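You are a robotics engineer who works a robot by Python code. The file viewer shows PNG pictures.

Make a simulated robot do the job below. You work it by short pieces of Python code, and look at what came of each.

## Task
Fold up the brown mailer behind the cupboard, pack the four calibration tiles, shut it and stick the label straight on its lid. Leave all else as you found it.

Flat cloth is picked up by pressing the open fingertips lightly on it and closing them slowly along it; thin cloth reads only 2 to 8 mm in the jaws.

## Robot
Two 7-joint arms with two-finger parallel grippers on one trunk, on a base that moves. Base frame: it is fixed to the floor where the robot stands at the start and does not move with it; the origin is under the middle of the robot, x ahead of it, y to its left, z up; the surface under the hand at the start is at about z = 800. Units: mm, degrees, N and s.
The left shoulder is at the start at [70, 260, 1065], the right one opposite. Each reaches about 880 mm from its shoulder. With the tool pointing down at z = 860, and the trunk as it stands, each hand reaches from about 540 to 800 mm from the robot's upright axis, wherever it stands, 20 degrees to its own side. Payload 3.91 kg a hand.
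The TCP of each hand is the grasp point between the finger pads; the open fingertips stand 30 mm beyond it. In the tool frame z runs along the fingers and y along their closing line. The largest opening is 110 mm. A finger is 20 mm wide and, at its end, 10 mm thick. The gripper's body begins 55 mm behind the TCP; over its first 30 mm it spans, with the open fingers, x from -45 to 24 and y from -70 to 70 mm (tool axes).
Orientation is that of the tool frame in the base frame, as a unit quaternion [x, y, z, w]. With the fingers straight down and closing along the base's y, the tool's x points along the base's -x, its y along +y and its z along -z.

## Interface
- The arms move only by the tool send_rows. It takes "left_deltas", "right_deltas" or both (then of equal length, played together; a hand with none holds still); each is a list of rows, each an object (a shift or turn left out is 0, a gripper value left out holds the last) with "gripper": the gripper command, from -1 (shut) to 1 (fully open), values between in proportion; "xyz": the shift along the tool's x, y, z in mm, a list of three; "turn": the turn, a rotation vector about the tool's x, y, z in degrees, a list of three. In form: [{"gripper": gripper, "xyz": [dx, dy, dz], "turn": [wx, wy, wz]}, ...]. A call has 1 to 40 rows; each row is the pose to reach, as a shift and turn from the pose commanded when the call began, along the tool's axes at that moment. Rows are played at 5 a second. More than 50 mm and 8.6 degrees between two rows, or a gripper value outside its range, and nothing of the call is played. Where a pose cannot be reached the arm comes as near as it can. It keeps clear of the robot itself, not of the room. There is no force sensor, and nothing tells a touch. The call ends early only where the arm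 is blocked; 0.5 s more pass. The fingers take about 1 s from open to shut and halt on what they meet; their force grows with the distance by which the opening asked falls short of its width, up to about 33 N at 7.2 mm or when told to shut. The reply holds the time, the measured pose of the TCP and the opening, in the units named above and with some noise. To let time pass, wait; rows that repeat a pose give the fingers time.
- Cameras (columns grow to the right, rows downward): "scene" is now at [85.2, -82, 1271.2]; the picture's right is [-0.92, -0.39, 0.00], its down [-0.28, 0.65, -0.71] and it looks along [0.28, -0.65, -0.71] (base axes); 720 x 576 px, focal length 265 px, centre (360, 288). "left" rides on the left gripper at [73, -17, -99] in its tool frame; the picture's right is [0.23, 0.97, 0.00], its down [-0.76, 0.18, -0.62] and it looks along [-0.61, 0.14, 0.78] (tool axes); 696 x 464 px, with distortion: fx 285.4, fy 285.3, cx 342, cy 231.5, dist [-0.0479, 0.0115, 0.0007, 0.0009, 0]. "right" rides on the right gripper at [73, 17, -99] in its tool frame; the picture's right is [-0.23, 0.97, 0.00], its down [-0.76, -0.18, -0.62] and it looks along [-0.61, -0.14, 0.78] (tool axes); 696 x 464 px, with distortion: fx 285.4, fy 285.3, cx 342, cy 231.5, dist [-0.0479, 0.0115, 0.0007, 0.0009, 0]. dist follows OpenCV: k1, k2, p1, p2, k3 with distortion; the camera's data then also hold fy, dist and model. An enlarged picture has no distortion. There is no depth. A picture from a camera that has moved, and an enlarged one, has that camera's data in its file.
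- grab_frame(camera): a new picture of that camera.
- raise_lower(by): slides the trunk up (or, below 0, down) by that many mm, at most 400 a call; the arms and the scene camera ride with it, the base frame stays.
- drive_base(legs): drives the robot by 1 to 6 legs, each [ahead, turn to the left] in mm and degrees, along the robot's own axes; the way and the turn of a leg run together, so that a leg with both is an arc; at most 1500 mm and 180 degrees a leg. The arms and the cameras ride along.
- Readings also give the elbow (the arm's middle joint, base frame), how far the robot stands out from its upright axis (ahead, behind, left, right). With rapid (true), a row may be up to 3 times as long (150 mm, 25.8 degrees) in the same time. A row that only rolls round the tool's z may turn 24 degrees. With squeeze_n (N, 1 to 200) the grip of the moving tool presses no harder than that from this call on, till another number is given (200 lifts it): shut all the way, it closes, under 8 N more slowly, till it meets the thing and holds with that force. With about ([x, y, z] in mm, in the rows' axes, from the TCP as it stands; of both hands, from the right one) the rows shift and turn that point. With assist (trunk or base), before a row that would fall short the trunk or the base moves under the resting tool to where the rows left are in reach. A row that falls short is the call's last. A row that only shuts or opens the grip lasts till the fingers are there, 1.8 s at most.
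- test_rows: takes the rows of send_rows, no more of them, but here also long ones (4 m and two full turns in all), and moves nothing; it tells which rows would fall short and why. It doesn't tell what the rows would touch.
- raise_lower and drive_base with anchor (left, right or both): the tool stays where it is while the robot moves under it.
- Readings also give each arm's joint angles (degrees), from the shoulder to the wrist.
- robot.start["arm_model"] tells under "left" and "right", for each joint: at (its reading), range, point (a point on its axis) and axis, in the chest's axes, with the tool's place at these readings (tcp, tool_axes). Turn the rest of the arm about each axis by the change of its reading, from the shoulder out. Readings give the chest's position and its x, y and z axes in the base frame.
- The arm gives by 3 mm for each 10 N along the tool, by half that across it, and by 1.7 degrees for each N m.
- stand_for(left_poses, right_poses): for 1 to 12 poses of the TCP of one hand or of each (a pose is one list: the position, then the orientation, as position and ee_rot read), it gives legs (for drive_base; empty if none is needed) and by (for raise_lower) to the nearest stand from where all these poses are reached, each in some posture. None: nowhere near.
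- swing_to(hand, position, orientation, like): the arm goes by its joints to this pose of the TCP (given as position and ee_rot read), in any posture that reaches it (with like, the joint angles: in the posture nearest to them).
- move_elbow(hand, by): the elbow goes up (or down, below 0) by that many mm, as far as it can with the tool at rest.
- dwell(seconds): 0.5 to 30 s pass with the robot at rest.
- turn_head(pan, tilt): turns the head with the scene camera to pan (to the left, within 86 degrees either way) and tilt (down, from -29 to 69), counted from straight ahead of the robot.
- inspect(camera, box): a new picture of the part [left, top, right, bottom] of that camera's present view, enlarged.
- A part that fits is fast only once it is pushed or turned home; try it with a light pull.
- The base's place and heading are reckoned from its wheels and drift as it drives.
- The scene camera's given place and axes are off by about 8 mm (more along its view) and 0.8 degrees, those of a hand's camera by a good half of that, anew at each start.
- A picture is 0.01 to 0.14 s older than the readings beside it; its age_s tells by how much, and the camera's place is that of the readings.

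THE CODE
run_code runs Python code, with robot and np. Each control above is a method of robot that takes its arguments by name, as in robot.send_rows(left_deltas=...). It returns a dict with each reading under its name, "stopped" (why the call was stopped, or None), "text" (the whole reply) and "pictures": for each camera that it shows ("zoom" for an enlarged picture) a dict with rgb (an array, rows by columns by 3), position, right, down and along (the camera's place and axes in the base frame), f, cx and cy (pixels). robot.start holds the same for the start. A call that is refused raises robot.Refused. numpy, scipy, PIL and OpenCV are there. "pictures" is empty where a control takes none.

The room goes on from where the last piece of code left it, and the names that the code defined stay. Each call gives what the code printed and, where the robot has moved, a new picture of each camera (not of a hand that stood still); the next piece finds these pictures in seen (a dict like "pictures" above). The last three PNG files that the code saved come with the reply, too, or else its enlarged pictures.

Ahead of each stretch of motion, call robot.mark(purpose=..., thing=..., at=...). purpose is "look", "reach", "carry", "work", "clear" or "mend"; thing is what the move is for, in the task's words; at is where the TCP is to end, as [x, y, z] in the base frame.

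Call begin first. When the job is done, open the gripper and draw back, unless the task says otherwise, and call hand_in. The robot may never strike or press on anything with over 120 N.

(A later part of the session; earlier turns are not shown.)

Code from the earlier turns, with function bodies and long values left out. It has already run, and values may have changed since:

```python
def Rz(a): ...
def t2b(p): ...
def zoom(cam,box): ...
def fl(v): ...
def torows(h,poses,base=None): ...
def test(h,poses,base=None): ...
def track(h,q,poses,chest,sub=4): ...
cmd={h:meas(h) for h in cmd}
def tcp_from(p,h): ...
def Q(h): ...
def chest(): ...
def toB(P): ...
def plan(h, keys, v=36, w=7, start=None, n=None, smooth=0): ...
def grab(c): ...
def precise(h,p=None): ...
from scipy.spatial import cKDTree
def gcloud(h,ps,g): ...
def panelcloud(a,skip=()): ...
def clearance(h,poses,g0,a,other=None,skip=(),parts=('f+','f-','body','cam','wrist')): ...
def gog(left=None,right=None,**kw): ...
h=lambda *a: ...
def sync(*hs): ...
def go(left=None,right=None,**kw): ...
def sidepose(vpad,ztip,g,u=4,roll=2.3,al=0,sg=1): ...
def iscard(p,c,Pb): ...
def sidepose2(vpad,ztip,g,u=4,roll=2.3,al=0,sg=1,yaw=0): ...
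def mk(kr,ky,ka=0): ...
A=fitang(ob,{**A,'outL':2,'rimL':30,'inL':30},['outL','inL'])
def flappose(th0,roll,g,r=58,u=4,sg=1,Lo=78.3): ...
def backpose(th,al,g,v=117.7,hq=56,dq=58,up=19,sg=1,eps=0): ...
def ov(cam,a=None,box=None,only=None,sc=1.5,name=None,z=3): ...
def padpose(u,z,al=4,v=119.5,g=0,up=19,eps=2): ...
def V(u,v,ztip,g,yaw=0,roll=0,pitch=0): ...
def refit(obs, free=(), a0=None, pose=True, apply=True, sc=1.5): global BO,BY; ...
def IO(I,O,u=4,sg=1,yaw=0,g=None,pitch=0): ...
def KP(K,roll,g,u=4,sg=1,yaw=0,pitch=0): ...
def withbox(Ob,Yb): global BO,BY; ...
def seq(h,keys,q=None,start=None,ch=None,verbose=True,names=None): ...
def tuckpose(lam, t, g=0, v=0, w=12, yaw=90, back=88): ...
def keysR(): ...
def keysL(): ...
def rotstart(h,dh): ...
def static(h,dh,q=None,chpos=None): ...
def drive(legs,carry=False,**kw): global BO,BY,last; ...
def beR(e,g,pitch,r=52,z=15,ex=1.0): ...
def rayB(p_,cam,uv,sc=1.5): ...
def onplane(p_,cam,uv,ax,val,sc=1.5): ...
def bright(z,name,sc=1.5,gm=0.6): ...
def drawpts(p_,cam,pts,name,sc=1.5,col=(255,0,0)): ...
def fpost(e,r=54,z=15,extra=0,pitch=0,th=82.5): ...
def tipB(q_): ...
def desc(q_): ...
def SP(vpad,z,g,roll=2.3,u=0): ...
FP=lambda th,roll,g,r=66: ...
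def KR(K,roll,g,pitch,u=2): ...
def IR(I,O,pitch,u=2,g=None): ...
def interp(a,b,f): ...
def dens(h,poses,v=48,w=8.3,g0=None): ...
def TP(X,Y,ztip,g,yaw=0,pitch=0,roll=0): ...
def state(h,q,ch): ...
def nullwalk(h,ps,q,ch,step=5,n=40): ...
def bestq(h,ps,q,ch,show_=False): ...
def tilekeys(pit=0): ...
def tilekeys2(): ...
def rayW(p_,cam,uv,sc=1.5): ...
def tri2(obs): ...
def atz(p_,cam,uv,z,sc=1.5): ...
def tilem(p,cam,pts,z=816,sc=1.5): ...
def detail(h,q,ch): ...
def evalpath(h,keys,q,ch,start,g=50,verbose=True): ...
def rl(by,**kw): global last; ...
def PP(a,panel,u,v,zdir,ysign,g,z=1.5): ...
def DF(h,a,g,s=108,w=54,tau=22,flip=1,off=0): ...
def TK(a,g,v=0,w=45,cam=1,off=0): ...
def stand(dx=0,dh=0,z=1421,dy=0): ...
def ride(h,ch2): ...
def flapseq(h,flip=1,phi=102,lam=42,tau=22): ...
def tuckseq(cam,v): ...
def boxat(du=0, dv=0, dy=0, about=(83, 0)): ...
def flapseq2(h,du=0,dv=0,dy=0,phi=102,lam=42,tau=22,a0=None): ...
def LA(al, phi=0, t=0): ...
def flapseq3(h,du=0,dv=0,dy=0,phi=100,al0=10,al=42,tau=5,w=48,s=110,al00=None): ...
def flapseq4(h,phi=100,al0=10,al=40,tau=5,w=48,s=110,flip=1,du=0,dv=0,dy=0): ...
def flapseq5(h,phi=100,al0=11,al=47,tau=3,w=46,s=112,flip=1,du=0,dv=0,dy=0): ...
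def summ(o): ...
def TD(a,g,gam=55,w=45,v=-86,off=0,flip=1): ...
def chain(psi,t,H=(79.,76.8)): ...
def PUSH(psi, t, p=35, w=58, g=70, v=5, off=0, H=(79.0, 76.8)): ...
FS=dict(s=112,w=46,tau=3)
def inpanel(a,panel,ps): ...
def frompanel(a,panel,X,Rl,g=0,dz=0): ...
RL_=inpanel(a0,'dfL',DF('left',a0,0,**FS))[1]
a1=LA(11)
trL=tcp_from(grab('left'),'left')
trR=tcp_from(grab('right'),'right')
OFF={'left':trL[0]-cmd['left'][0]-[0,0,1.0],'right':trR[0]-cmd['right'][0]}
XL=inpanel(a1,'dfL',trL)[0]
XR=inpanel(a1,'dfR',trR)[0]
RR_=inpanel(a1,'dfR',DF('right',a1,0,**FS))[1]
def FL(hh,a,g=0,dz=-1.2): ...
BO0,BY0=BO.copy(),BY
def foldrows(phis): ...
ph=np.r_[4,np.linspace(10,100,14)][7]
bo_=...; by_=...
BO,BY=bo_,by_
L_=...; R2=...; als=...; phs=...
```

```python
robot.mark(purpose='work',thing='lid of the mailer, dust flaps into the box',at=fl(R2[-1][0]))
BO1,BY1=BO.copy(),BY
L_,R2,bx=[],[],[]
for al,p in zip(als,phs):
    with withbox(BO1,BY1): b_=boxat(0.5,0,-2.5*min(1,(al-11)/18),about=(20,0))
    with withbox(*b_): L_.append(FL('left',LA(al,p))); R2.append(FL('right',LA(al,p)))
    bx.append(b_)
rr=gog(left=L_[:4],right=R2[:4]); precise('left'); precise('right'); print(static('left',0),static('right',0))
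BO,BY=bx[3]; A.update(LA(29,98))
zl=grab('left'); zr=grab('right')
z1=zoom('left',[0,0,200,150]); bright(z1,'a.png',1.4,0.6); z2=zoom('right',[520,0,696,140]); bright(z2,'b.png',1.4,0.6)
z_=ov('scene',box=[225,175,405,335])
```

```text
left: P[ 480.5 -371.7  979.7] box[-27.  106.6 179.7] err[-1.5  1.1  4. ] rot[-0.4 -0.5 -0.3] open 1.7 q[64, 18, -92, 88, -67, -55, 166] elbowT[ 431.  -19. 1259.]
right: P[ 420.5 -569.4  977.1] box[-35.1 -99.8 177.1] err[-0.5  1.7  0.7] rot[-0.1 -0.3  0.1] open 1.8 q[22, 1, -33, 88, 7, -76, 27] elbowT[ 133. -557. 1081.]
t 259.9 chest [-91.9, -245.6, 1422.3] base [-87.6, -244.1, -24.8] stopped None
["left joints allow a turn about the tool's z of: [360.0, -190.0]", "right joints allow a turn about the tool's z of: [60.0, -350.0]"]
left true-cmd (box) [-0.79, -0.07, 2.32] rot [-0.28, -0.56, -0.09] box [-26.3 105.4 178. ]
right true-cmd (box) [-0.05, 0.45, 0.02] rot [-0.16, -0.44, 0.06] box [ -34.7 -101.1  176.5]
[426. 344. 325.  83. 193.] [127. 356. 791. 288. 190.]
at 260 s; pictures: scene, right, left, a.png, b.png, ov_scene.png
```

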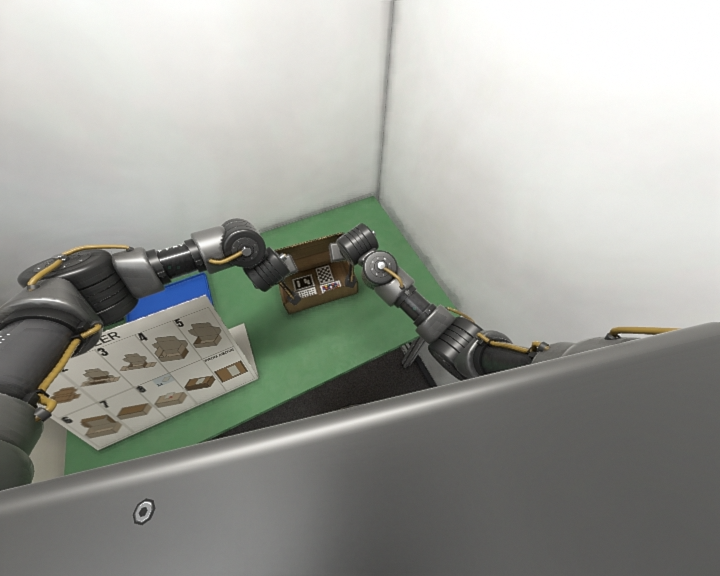

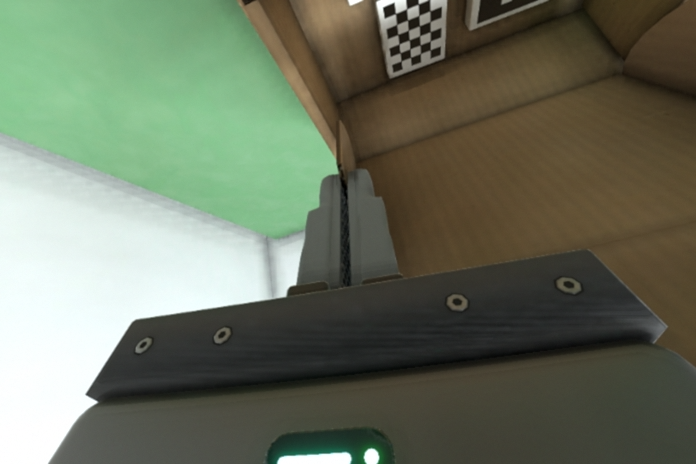

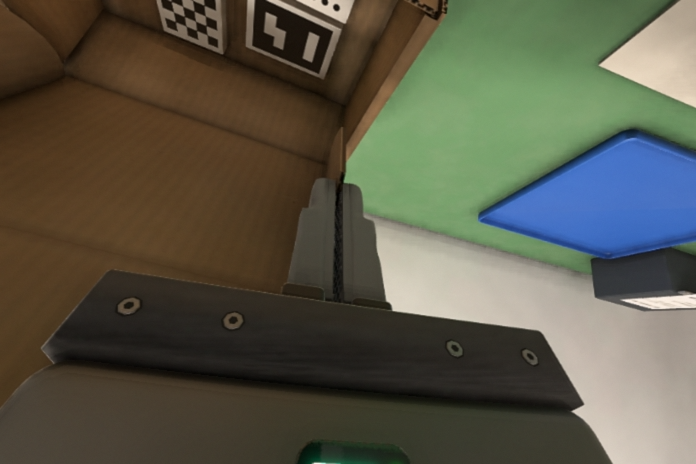

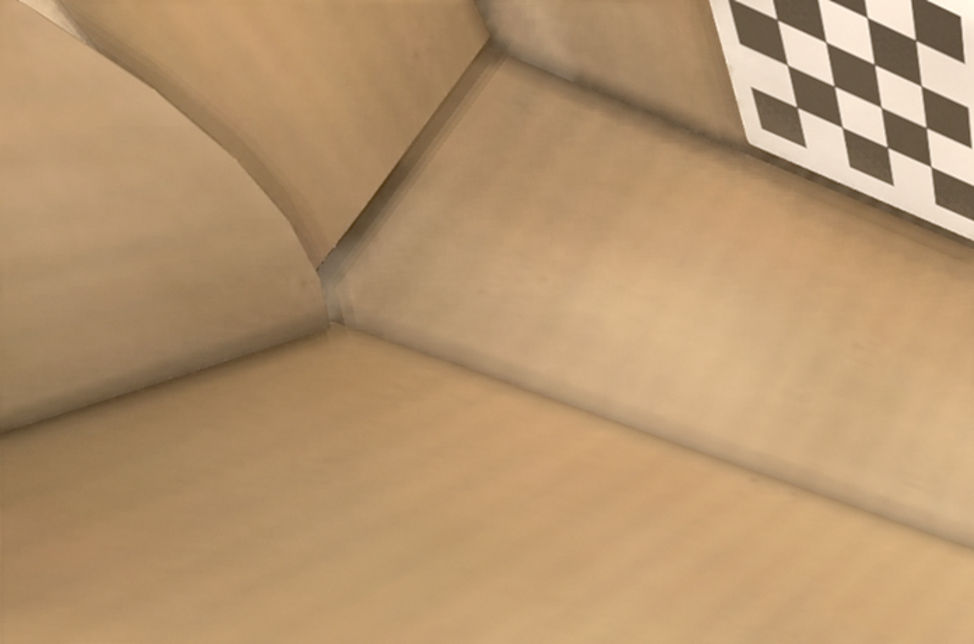

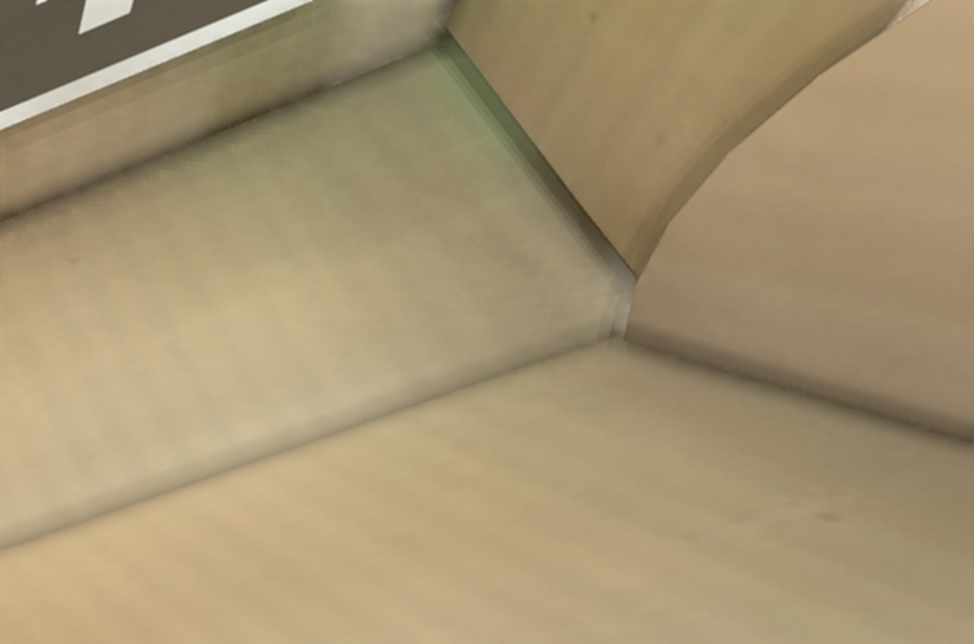

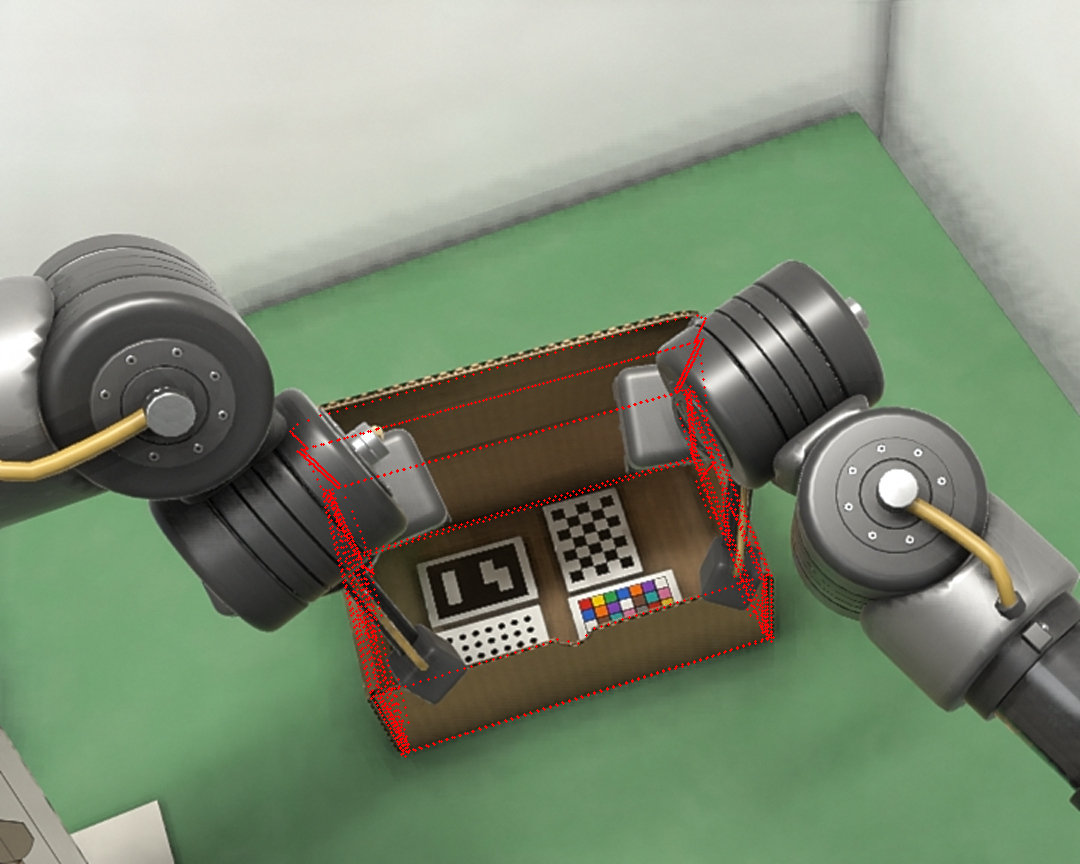

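```python
rr=gog(left=L_[4:],right=R2[4:]); precise('left'); precise('right'); print(static('left',0),static('right',0))
BO,BY=bx[-1]; A.update(LA(51,93))
pl=ov('left',only=['dfL','dfR','lid','outL','rimL','front','rimR']); pr=ov('right',only=['dfR','dfL','lid','outR','rimR','front','rimL'])
z_=ov('scene',box=[235,205,405,355])
```

```text
left: P[ 453.6 -360.4  929.2] box[-61.1 107.3 129.2] err[-0.3 -0.3  2.8] rot[-0.  -0.6 -0.2] open 1.7 q[64, 15, -124, 92, -20, -79, 149] elbowT[ 425.  -27. 1248.]
right: P[ 390.8 -564.8  927.5] box[ -61.  -106.5  127.5] err[-0.4  1.5 -0.1] rot[ 0.  -0.3  0.3] open 1.9 q[16, 12, -54, 87, 29, -46, 26] elbowT[  78. -610. 1067.]
t 261.3 chest [-89.3, -245.7, 1423.6] base [-87.6, -244.1, -24.8] stopped None
["left joints allow a turn about the tool's z of: [360.0, -180.0]", "right joints allow a turn about the tool's z of: [90.0, -330.0]"]
left true-cmd (box) [0.01, -0.35, 1.24] rot [-0.08, -0.7, -0.18] box [-60.8 107.2 127.7]
right true-cmd (box) [1.09, 0.51, 1.39] rot [-0.2, -0.3, 0.19] box [ -59.5 -107.5  129. ]
[436. 374. 337.  69.  96.] [ 75. 412. 789. 285.  95.]
at 261 s; pictures: scene, right, left, ov_left.png, ov_right.png, ov_scene.png
```

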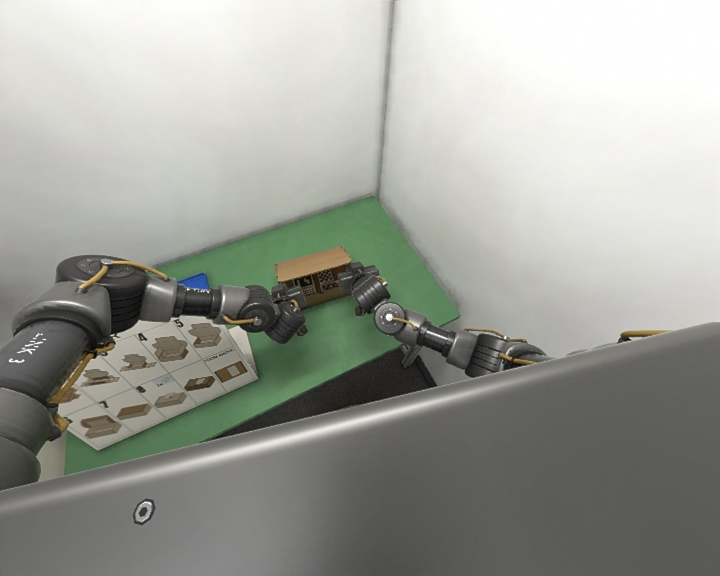

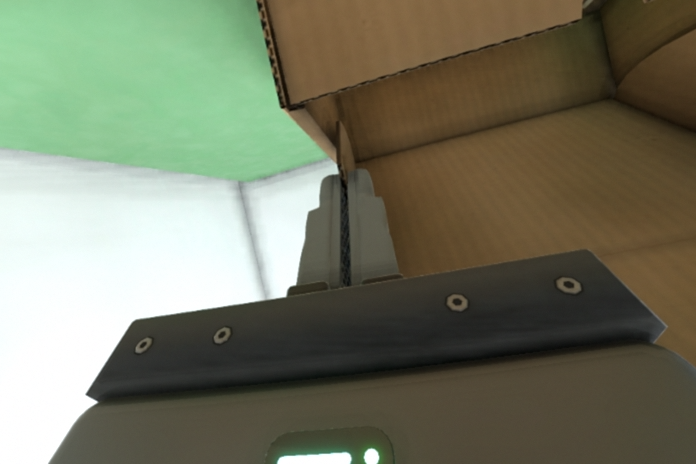

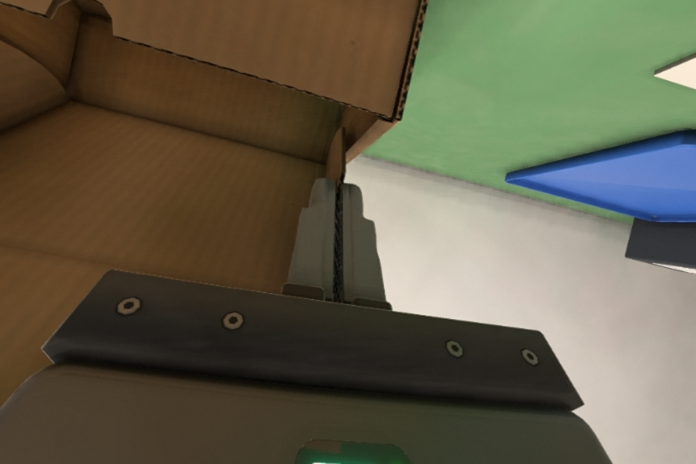

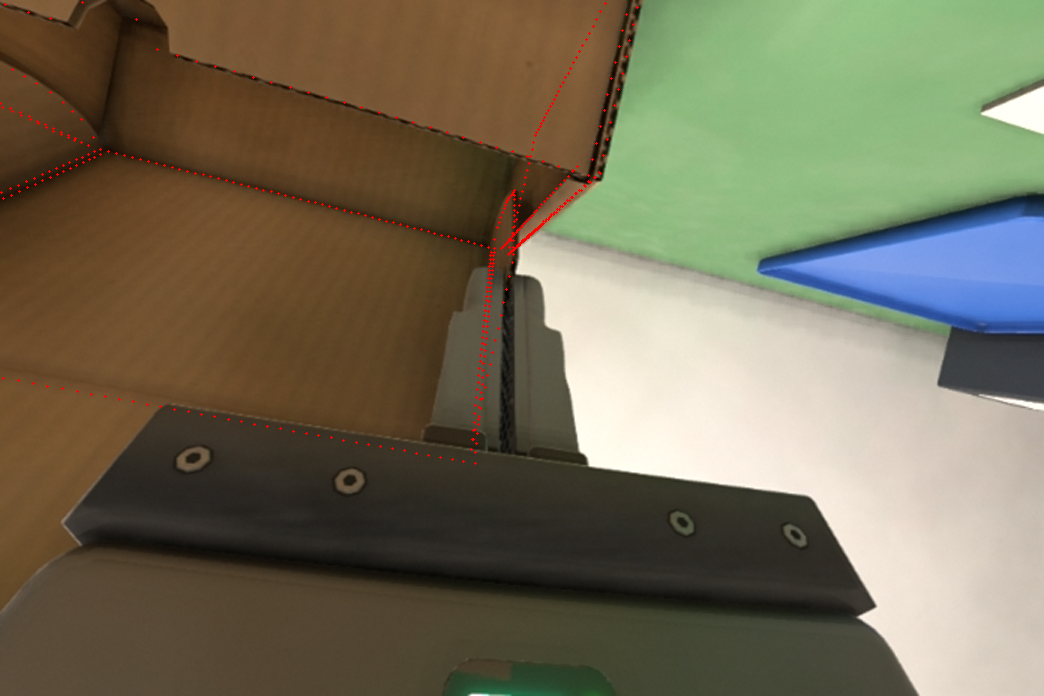

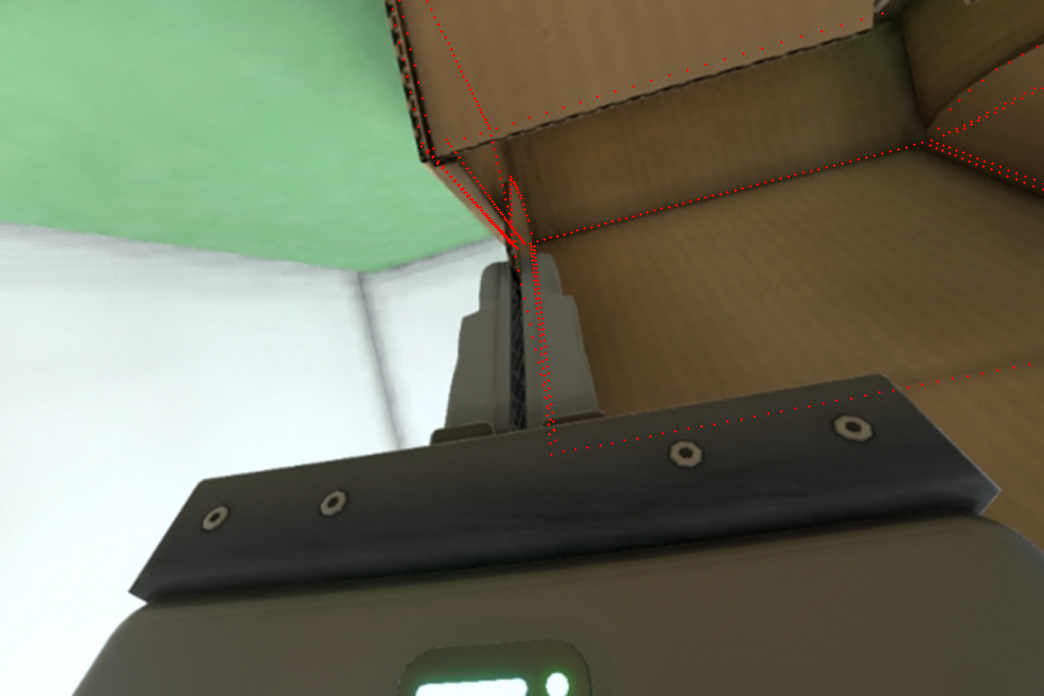

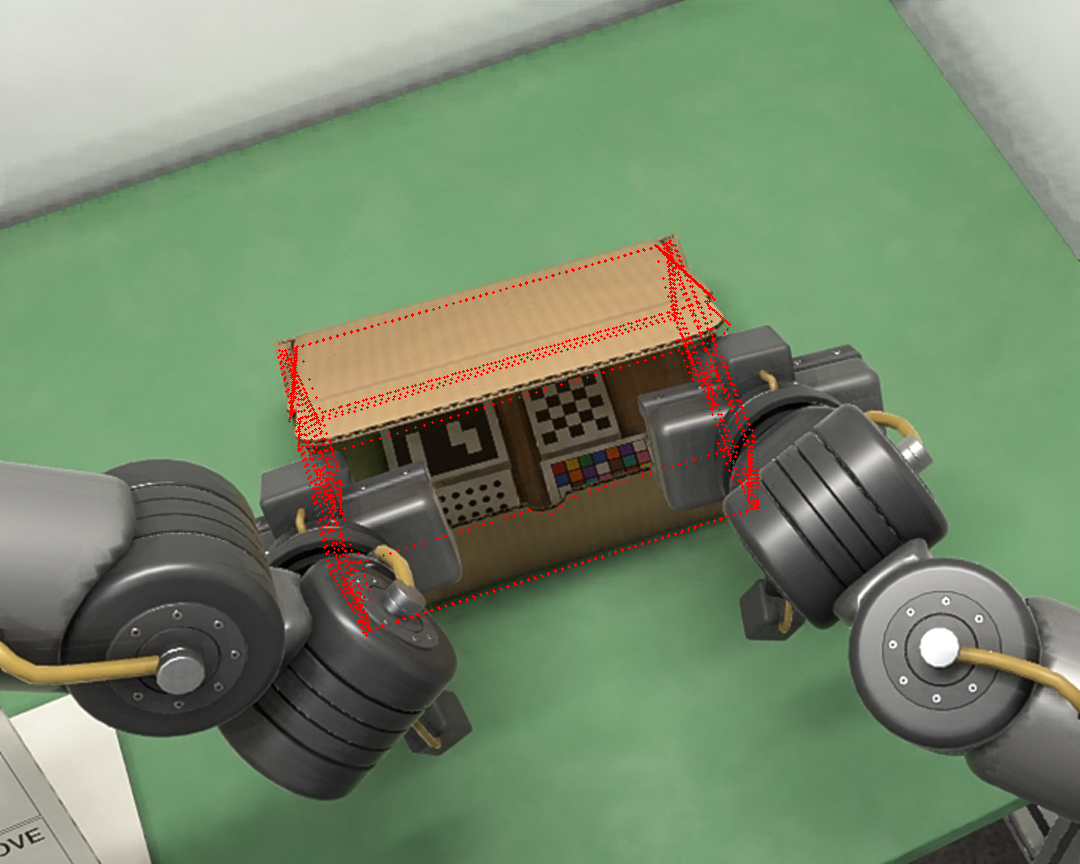

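```python
def shift(ps,off,g): return (ps[0]-ps[1][:,2]*off,ps[1],g)
c0=(cmd['left'][0],cmd['left'][1],0)
kl=[shift(c0,0,16),shift(c0,30,16),V(-68,128,134,10,yaw=-14,pitch=-50),V(-52,150,132,4,yaw=-40,pitch=-38,roll=-3),V(-15,146,118,0,yaw=-68,pitch=-22,roll=-8),V(32,134,100,0,yaw=-86,pitch=-6,roll=-13),V(48,124,86,0,yaw=-88,pitch=0,roll=-14)]
o=seq('left',kl)
ps=kl[:2]+plan('left',kl[2:],v=30,w=7.5,start=kl[1],smooth=1)
for al in (51,42): clearance('left',ps[1:],16,LA(al,90))
print(len(ps),test('left',ps))
for k in kl: print(desc(k))
```

```text
l 0 [64, 15, -123, 91, -20, -78, 148] e 0.0 wall 434 back 376 cup 337 board 67 table 93 trunk 102
l 1 [62, 17, -119, 98, -23, -84, 147] e 0.0 wall 435 back 377 cup 321 board 69 table 102 trunk 104
l 2 [60, 22, -111, 102, -35, -82, 134] e 0.0 wall 443 back 379 cup 290 board 53 table 116 trunk 108
l 3 [68, 25, -112, 102, -46, -62, 119] e 0.0 wall 465 back 359 cup 276 board 37 table 134 trunk 118
l 4 [77, 23, -119, 89, -39, -29, 88] e 0.1 wall 493 back 284 cup 276 board 6 table 165 trunk 131
l 5 [77, 14, -123, 59, -38, 8, 63] e 0.0 wall 504 back 205 cup 300 board 34 table 172 trunk 115
l 6 [73, 5, -127, 36, -40, 27, 57] e 0.0 wall 491 back 179 cup 362 board 105 table 162 trunk 95
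left {'f+': (4, 'dfL', 15), 'f-': (3, 'dfL', 15), 'body': (16, 'tuck', 12), 'table': (117, 'cam', 0), 'cam': (101, 'tuck', 11), 'wrist': (51, 'tuck', 10)}
left {'f+': (4, 'dfL', 15), 'f-': (4, 'dfL', 15), 'body': (7, 'tuck', 11), 'table': (117, 'cam', 0), 'cam': (103, 'tuck', 12), 'wrist': (37, 'tuck', 11)}
17 every row is in reach
tipc [-36.5 107.7 108.8] z [ 0.8  0.  -0.6] y [-0.  1. -0.] g 16 f+ [-36.8 115.7 108.5] f- [-36.3  99.7 109.1]
tipc [-60.8 107.6 126.4] z [ 0.8  0.  -0.6] y [-0.  1. -0.] g 16 f+ [-61.1 115.6 126.1] f- [-60.5  99.6 126.8]
tipc [-68. 128. 134.] z [ 0.8  0.  -0.6] y [0.2 1.  0.2] g 10 f+ [-67.2 132.9 134.9] f- [-68.8 123.1 133.1]
tipc [-52. 150. 132.] z [ 0.6 -0.1 -0.8] y [0.5 0.8 0.4] g 4 f+ [-50.9 151.5 132.7] f- [-53.1 148.5 131.3]
tipc [-15. 146. 118.] z [ 0.4 -0.1 -0.9] y [0.9 0.4 0.3] g 0 f+ [-15. 146. 118.] f- [-15. 146. 118.]
tipc [ 32. 134. 100.] z [ 0.1 -0.2 -1. ] y [1.  0.1 0.1] g 0 f+ [ 32. 134. 100.] f- [ 32. 134. 100.]
tipc [ 48. 124.  86.] z [-0.  -0.2 -1. ] y [ 1.  0. -0.] g 0 f+ [ 48. 124.  86.] f- [ 48. 124.  86.]
at 261 s; pictures: scene
```

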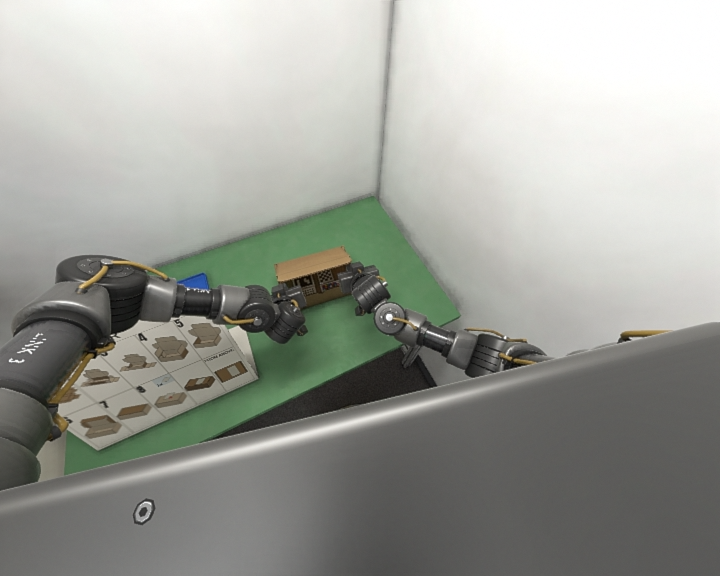

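```python
from scipy.optimize import minimize
def evalL(kl,al=51,verbose=False):
    ps=kl[:2]+plan('left',kl[2:],v=30,w=7.5,start=kl[1],smooth=1)
    tr=track('left',Q('left'),ps,chest(),sub=2)
    pc,names=panelcloud(LA(al,90),()); T_=cKDTree(pc)
    cb=[min(T_.query(v)[0].min() for k,v in gcloud('left',p,p[2]).items() if k in('body','cam','wrist')) for p in ps]
    bd=[t[2][3] for t in tr]
    if verbose: print(np.round(bd).tolist()); print(np.round(cb).tolist())
    return min(bd),min(cb),max(t[1] for t in tr),ps
for name,mid in {
 'a':[V(-68,124,134,10,yaw=-14,pitch=-50),V(-56,140,136,4,yaw=-45,pitch=-40,roll=3),V(-15,140,135,0,yaw=-75,pitch=-20,roll=2),V(36,136,112,0,yaw=-88,pitch=-2,roll=-6)],
 'b':[V(-68,124,138,10,yaw=-14,pitch=-48),V(-60,136,160,4,yaw=-35,pitch=-32,roll=3),V(-15,138,160,0,yaw=-60,pitch=-12,roll=2),V(40,134,125,0,yaw=-84,pitch=0,roll=-6)],
 'c':[V(-68,124,138,10,yaw=-10,pitch=-48),V(-62,130,170,4,yaw=-25,pitch=-30,roll=3),V(-10,130,175,0,yaw=-45,pitch=-10,roll=0),V(42,132,130,0,yaw=-78,pitch=0,roll=-7)]}.items():
    r_=evalL(kl[:2]+mid+[kl[-1]],verbose=True); print(name,r_[:3],len(r_[3]))
```

```text
[67.0, 69.0, 64.0, 59.0, 57.0, 58.0, 59.0, 62.0, 55.0, 44.0, 34.0, 28.0, 26.0, 30.0, 45.0, 71.0, 102.0, 119.0]
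[7.0, 27.0, 30.0, 31.0, 30.0, 27.0, 23.0, 20.0, 16.0, 10.0, 4.0, 1.0, 2.0, 1.0, 2.0, 17.0, 24.0, 22.0]
a (np.float64(25.53422069086517), np.float64(0.8347323449604446), np.float64(0.05239351858913285)) 18
[67.0, 69.0, 64.0, 60.0, 58.0, 58.0, 60.0, 60.0, 48.0, 39.0, 36.0, 39.0, 39.0, 35.0, 41.0, 52.0, 56.0, 46.0]
[7.0, 27.0, 28.0, 27.0, 25.0, 20.0, 18.0, 16.0, 15.0, 12.0, 11.0, 15.0, 20.0, 27.0, 35.0, 40.0, 35.0, 22.0]
b (np.float64(34.88830059822412), np.float64(7.171287568092282), np.float64(0.061615260621009124)) 18
[67.0, 69.0, 62.0, 58.0, 58.0, 60.0, 61.0, 51.0, 44.0, 44.0, 50.0, 49.0, 42.0, 43.0, 51.0, 59.0, 55.0, 46.0]
[7.0, 27.0, 27.0, 25.0, 20.0, 21.0, 23.0, 24.0, 24.0, 26.0, 31.0, 35.0, 38.0, 43.0, 48.0, 48.0, 38.0, 22.0]
c (np.float64(42.00371759666673), np.float64(7.171287568092282), np.float64(0.07742231072884759)) 18
at 261 s; pictures: none, as the robot has not moved
```

```python
mid=[V(-68,124,138,10,yaw=-10,pitch=-48),V(-62,131,170,4,yaw=-25,pitch=-30,roll=3),V(-10,133,175,0,yaw=-45,pitch=-10,roll=0),V(42,134,130,0,yaw=-78,pitch=0,roll=-7),V(48,126,90,0,yaw=-88,pitch=0,roll=-14)]
ps=evalL(kl[:2]+mid)[3]
clearance('left',ps[2:],16,LA(51,90)); print(test('left',ps))
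robot.mark(purpose='clear',thing='left dust flap',at=fl(kl[1][0]))
rr=gog(left=ps[:1],quiet=True,squeeze_n=200)
robot.mark(purpose='reach',thing='left rim of the mailer, to steady it',at=fl(mid[-1][0]))
rr=gog(left=[shift(c0,14,16)]+ps[1:]); precise('left'); precise('right'); print(static('left',0))
A.update(LA(51,90))
pl=ov('left',only=['dfL','lid','tuck','outL','rimL','front'])
z_=ov('scene',box=[235,205,405,355])
```

```text
left {'f+': (6, 'dfL', 15), 'f-': (4, 'tuck', 4), 'body': (20, 'tuck', 2), 'table': (131, 'cam', 0), 'cam': (89, 'tuck', 8), 'wrist': (69, 'tuck', 0)}
every row is in reach
left: P[ 566.  -367.9  919.8] box[ 48.5 133.3 119.8] err[0.5 0.  0.7] rot[-0.4  0.  -0.1] open 0.1 q[40, -10, 11, 48, 9, -85, -92] elbowT[ 331. -142. 1159.]
right: P[ 390.8 -565.   927.7] box[ -60.9 -106.7  127.7] err[-0.3  1.3  0.1] rot[ 0.1 -0.1  0.1] open 1.8 q[16, 12, -54, 87, 28, -46, 27] elbowT[  78. -614. 1069.]
t 268.8 chest [-88.6, -245.0, 1422.1] base [-87.7, -244.1, -24.8] stopped None
["left joints allow a turn about the tool's z of: [160.0, -330.0]"]
left true-cmd (box) [-0.46, 0.49, 1.11] rot [-0.36, 0.08, -0.15] box [ 47.5 133.7 120.2]
right true-cmd (box) [0.3, 0.66, 1.25] rot [0.07, 0.05, -0.03] box [ -60.3 -107.4  128.9]
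[497. 178. 385.  38. 167.]
at 269 s; pictures: scene, left, ov_left.png, ov_scene.png
```

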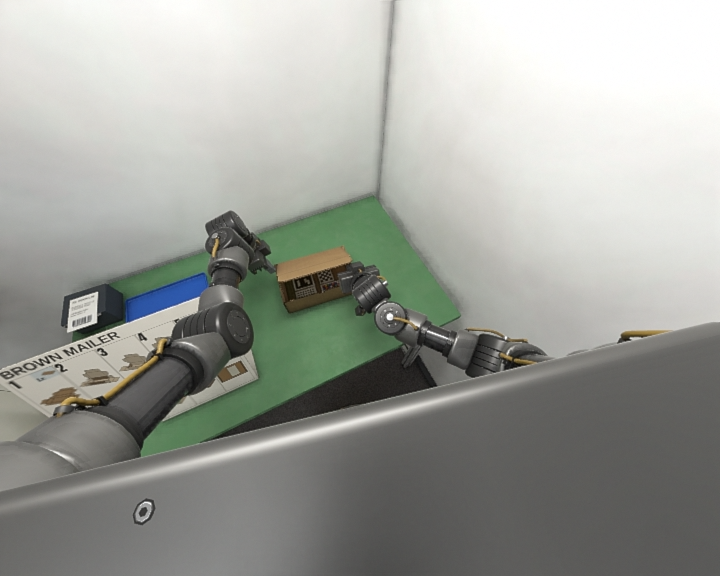

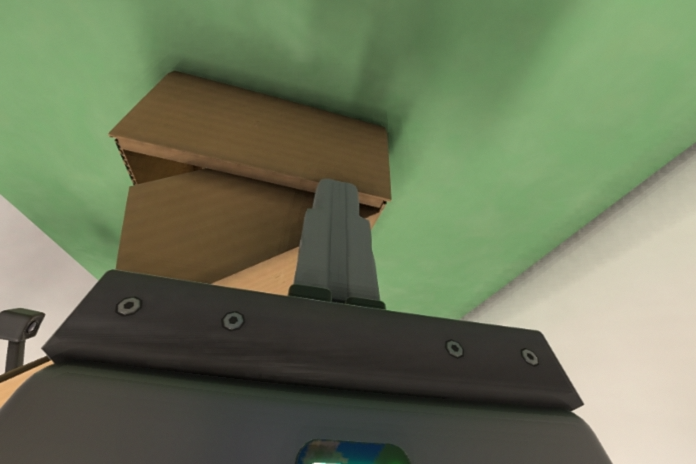

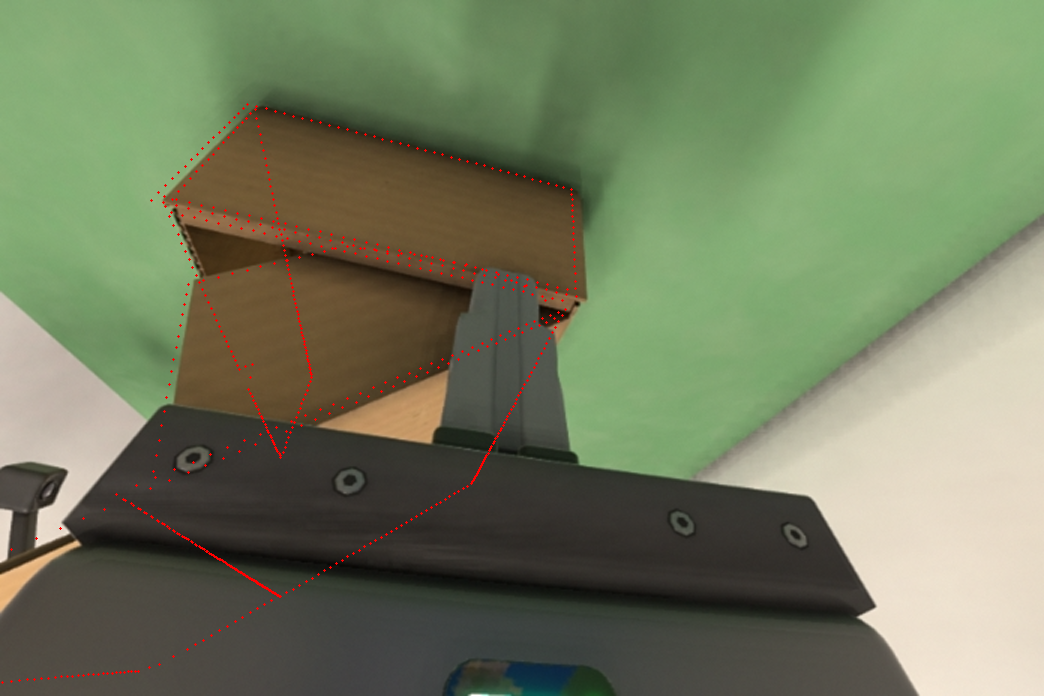

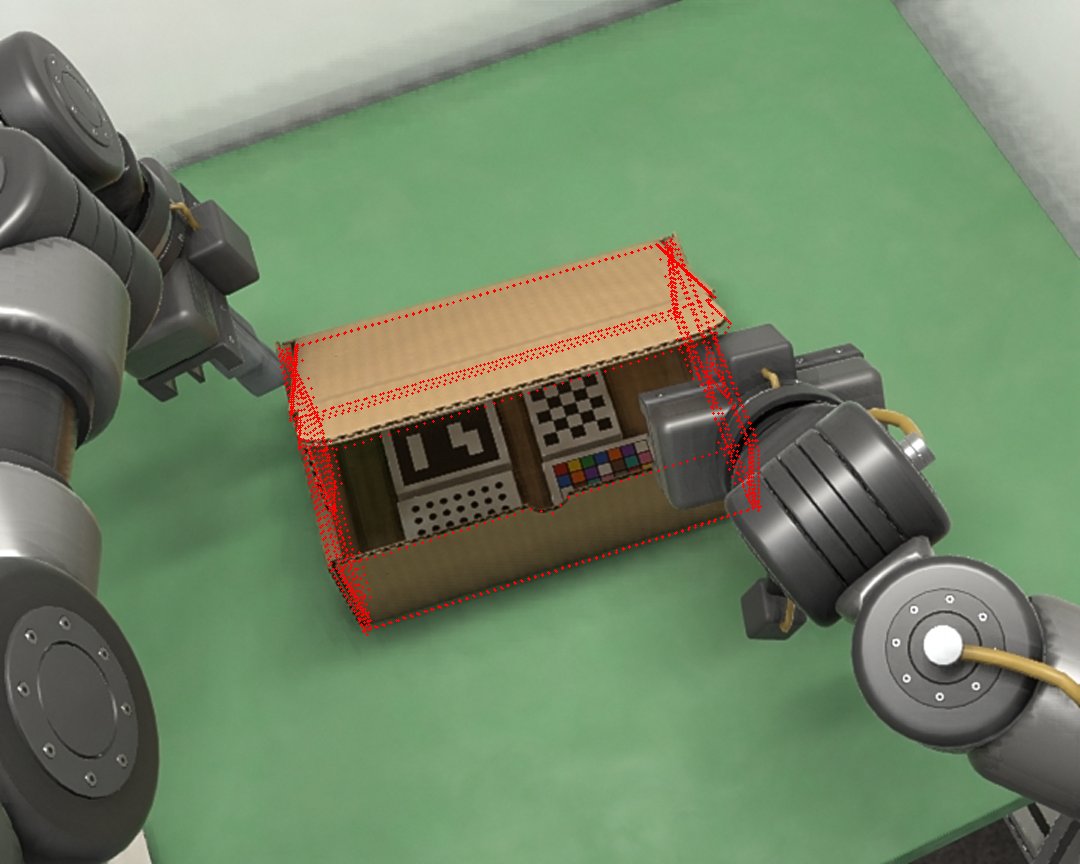

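```python
print(rr['text'])
detail('left',Q('left'),chest())
p_=grab('scene')
drawpts(p_,'scene',[t2b([343,-109,800]),t2b([343,316,800]),t2b([490,-109,1069]),t2b([490,316,1069]),t2b([490,100,1069]),t2b([343,100,800])],'s.png')
za=zoom('scene',[120,230,300,410]); bright(za,'a.png',1.3,0.8)
```

```text
t: 268.8
left_position: [566.0, -367.9, 919.8]
left_ee_rot: [0.788, 0.602, -0.102, 0.072]
left_opening: 0.1
left_joint angles: [40.2, -10.2, 11.4, 47.5, 9.2, -85.1, -92.3]
left_elbow: [297.2, -204.0, 1159.3]
right_position: [390.8, -565.0, 927.7]
right_ee_rot: [0.156, 0.877, -0.056, 0.451]
right_opening: 1.8
right_joint angles: [16.5, 12.2, -53.8, 87.4, 28.4, -46.5, 26.6]
right_elbow: [-43.7, -616.9, 1069.0]
left joints allow a turn about the tool's z of: [160.0, -330.0]
trunk travel left (down, up): [-932.0, 8.0]
robot x, y, heading: [-87.7, -244.1, -24.8]
stands out: [703.0, 284.0, 326.0, 393.0]
chest position: [-88.6, -245.0, 1422.1]
chest axes: [[0.9089, -0.4169, 0.0], [0.4169, 0.9089, -0.0001], [0.0, 0.0001, 1.0]]
head pan, tilt: [-12.0, 60.1]
0 [ 162.  -56. 1342.] 66.0 [648. 657. 385. 356. 486.]
1 [ 223.  -87. 1276.] 66.0 [617. 596. 416. 266. 412.]
2 [ 284. -117. 1210.] 66.0 [587. 535. 446. 178. 344.]
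3 [ 332. -141. 1157.] 86.0 [543. 467. 450.  91. 271.]
4 [ 410. -160. 1141.] 52.0 [558. 423. 503.  62. 289.]
5 [ 477. -177. 1128.] 52.0 [541. 356. 520.  38. 276.]
6 [ 555. -196. 1112.] 62.0 [512. 268. 529.  60. 250.]
7 [ 633. -200. 1105.] 58.0 [512. 194. 544. 121. 247.]
8 [ 631. -214. 1051.] 45.0 [511. 209. 570. 137. 206.]
9 [ 618. -149. 1000.] 32.0 [589. 235. 517. 125. 168.]
10 [ 587. -231. 1004.] 36.0 [503. 262. 592. 137. 168.]
11 [ 629. -234. 1004.] 36.0 [500. 220. 599. 167. 168.]
12 [ 671. -237. 1003.] 36.0 [497. 178. 609. 201. 167.]
at 269 s; pictures: s.png, a.png
```

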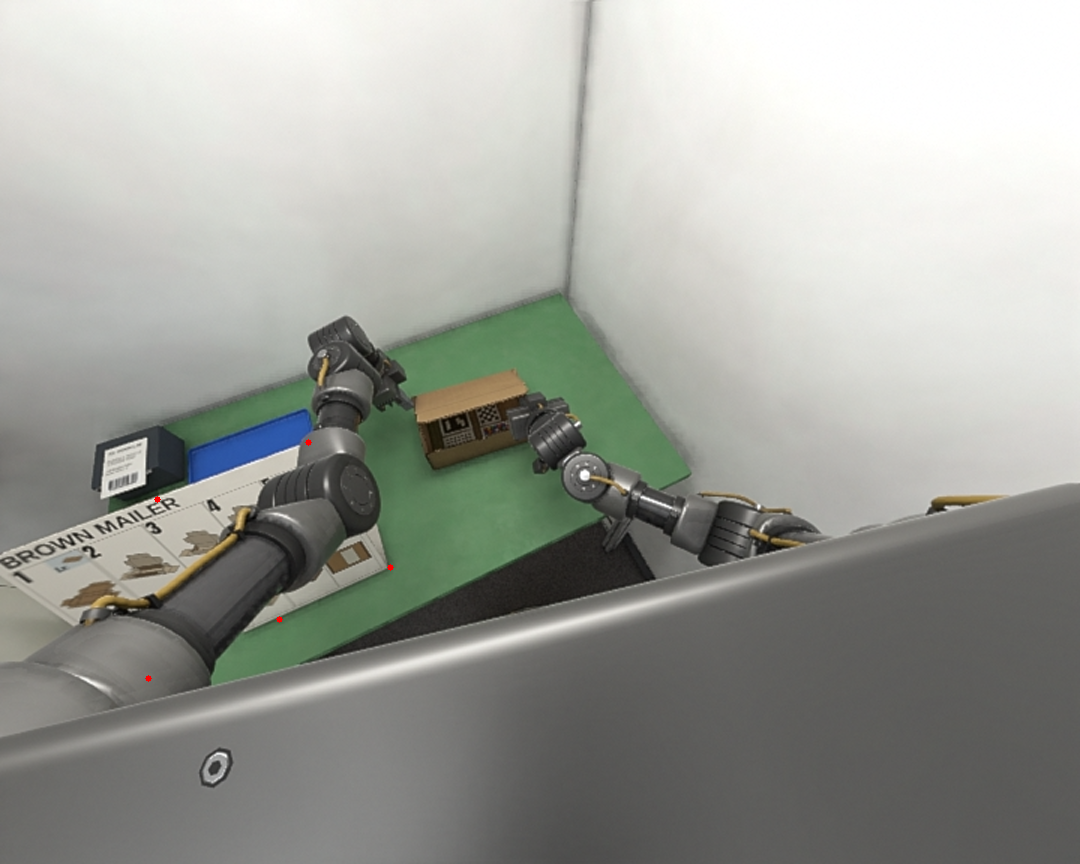

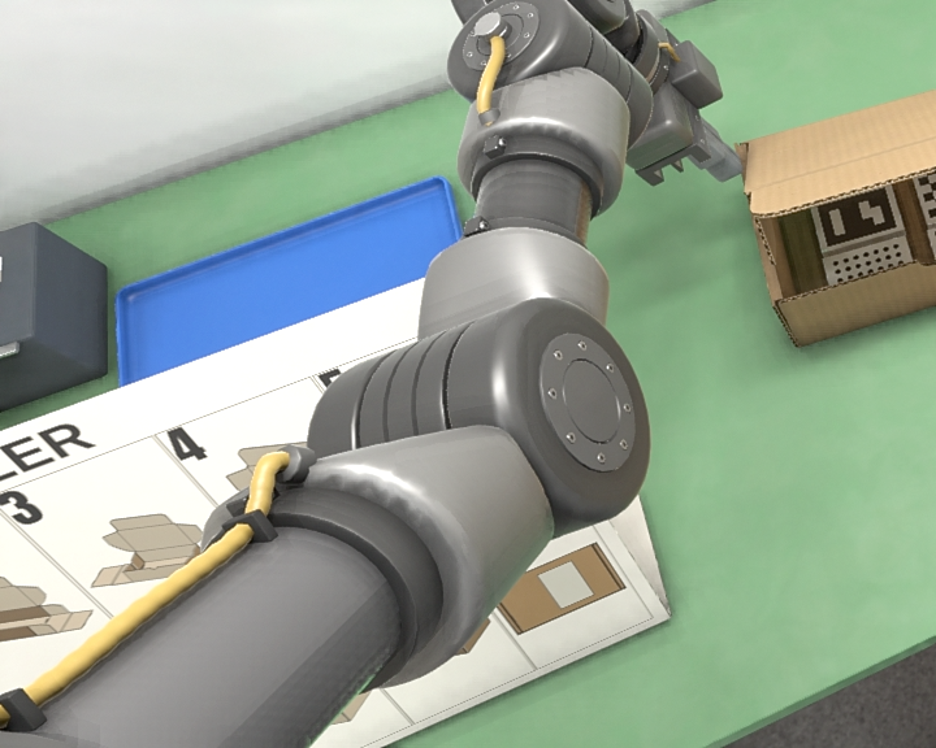

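```python
zl=ov('left',box=[95,55,415,290],only=['dfL','outL','rimL'],name='a.png')
zr=ov('right',box=[230,0,696,260],only=['outR','rimR','front','back'],name='b.png')
```

```text
at 269 s; pictures: a.png, b.png
```

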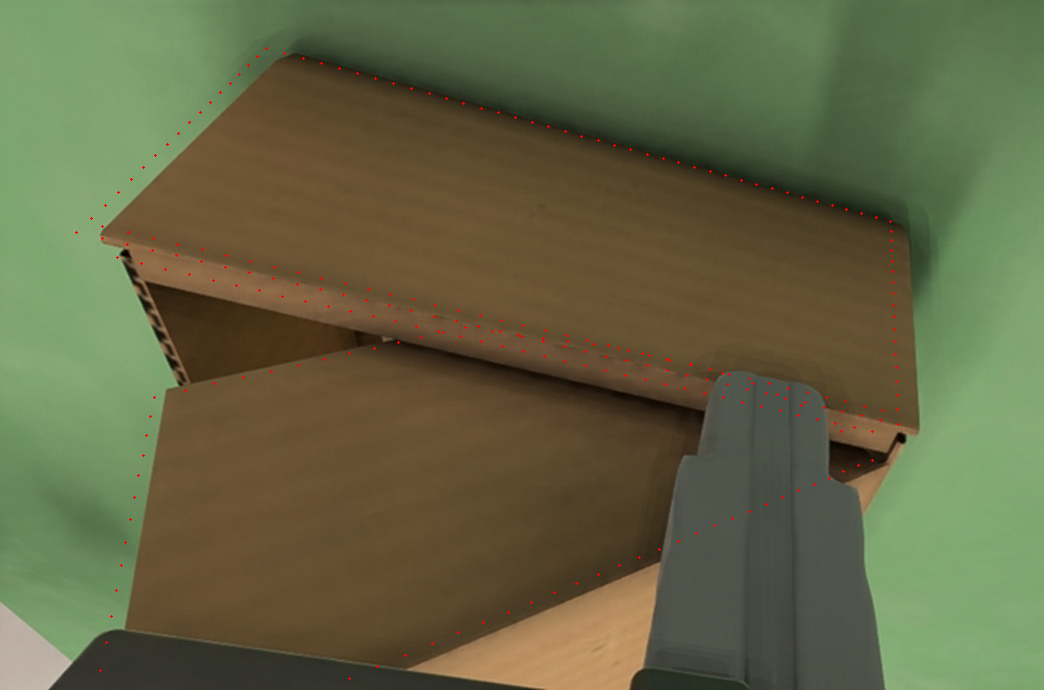

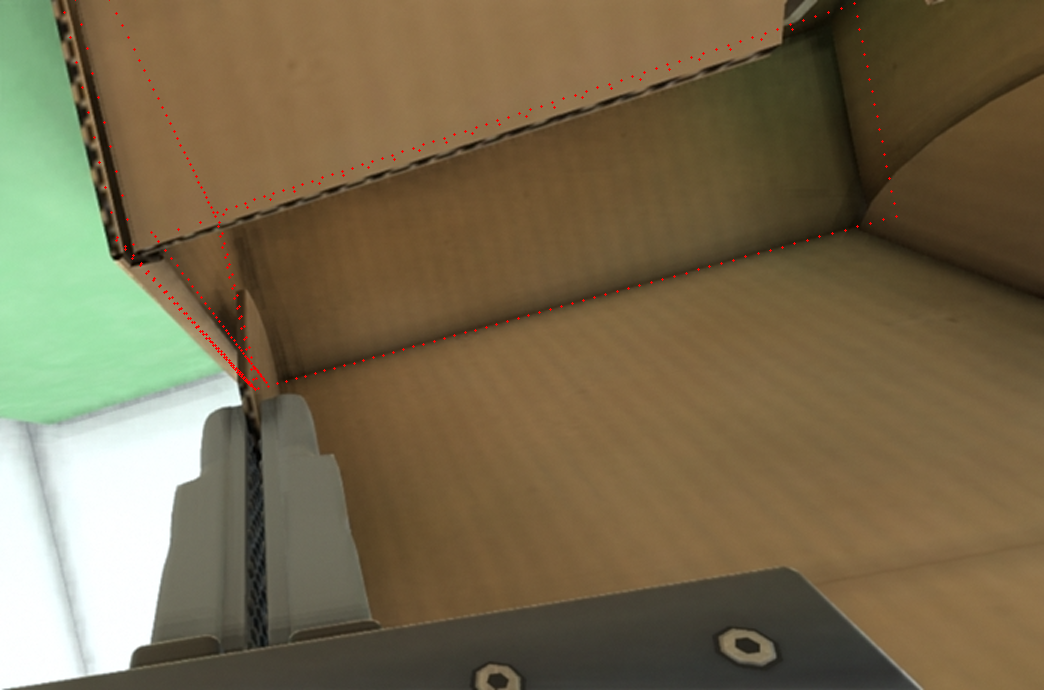

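```python
obs=[('left',zl,'outL',-78,196.3,0,(101,236)),('left',zl,'outL',78,196.3,0,(918,428)),('left',zl,'outL',-78,123,0,(283,60)),('left',zl,'outL',78,123,0,(905,229)),
('right',zr,'front',-151.8,-118,0,(133,256)),('right',zr,'front',-151.8,-11,0,(783,43)),('left',zl,'dfL',272,176,0,(166,390))]
refit(obs,free=('lid',),apply=True)
print(toB(cmd['left'][0]),desc((*tcp_from(grab('left'),'left'),0)))
pl=ov('left',box=[95,55,415,290],only=['dfL','outL','rimL'],name='a.png',z=0)
```

```text
shift u,v,yaw [ 4.  -2.  -0.1] {'lid': 52.2} res [-0.5, -0.9, -0.0, -0.6, -1.1, -2.6, 0.3, -0.8, -1.6, -1.6, -2.1, -1.1, 2.7, 1.2]
[ 43.8 135.3 119.1] tipc [ 43.3 128.3  91.2] z [-0.  -0.2 -1. ] y [ 1.  0. -0.] g 0 f+ [ 43.3 128.3  91.2] f- [ 43.3 128.3  91.2]
at 269 s; pictures: a.png
```

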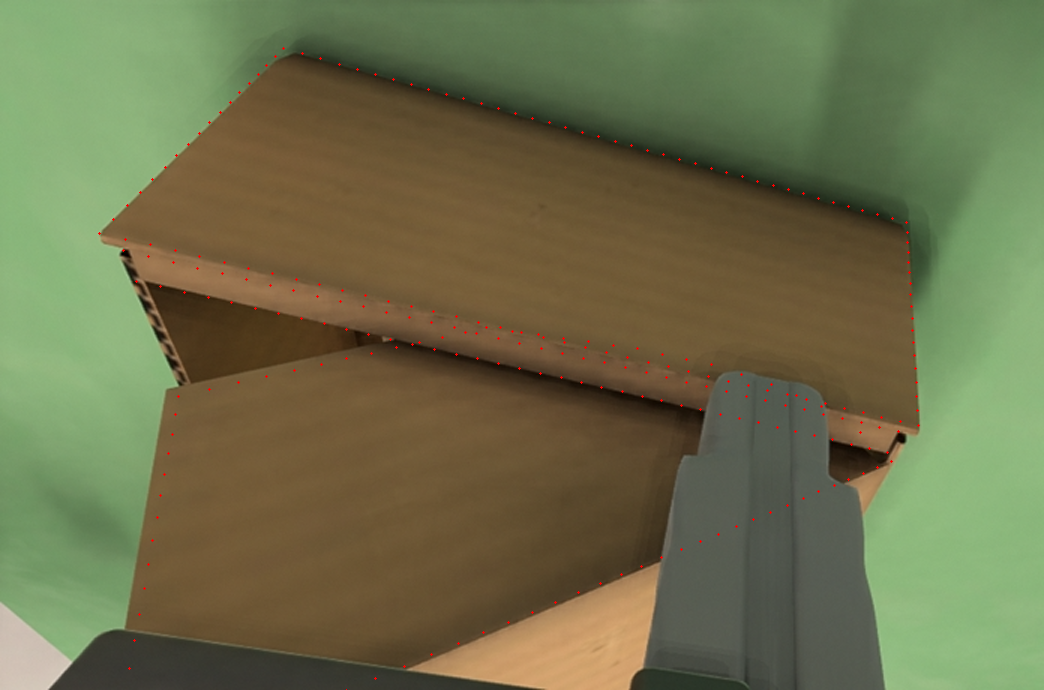

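```python
robot.mark(purpose='work',thing='left rim of the mailer, holding it down',at=fl(V(44,123.5,78,0,yaw=-88,roll=-14)[0]))
ps=[V(44,124,83,0,yaw=-88,roll=-14),V(44,123.5,77,0,yaw=-88,roll=-14),V(44,123.5,72,0,yaw=-88,roll=-14),V(44,123.5,68,0,yaw=-88,roll=-14)]
rr=gog(left=ps); P_,R_=precise('left'); precise('right'); print(desc((P_,R_,0)),static('left',0))
pl=ov('left',box=[95,55,415,290],only=['dfL','outL','rimL'],name='a.png',z=0)
```

```text
left: P[ 565.3 -370.8  906. ] box[ 44.5 132.3 106. ] err[0.5 1.6 8.9] rot[-0.6 -0.2 -0.1] open 0.1 q[41, -10, 13, 42, 8, -81, -92] elbowT[ 334. -140. 1162.]
right: P[ 389.3 -564.5  928. ] box[ -66.3 -104.8  128. ] err[-1.9  1.4  0.4] rot[ 0.1 -0.1  0.2] open 1.8 q[17, 12, -54, 87, 28, -46, 27] elbowT[  80. -609. 1066.]
t 270.3 chest [-91.7, -245.3, 1422.1] base [-87.7, -244.1, -24.8] stopped None
["left joints allow a turn about the tool's z of: [140.0, -310.0]"]
left true-cmd (box) [-1.26, 2.52, 6.37] rot [-0.61, -0.09, 0.01] box [ 42.7 133.3 103.5]
right true-cmd (box) [-1.03, -0.26, 0.04] rot [-0.06, 0.12, 0.13] box [ -65.4 -106.4  127.6]
tipc [ 42.8 125.7  74.4] z [ 0.  -0.2 -1. ] y [ 1.  0. -0.] g 0 f+ [ 42.8 125.7  74.4] f- [ 42.8 125.7  74.4] [492. 180. 386.  36. 151.]
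at 270 s; pictures: scene, left, a.png
```

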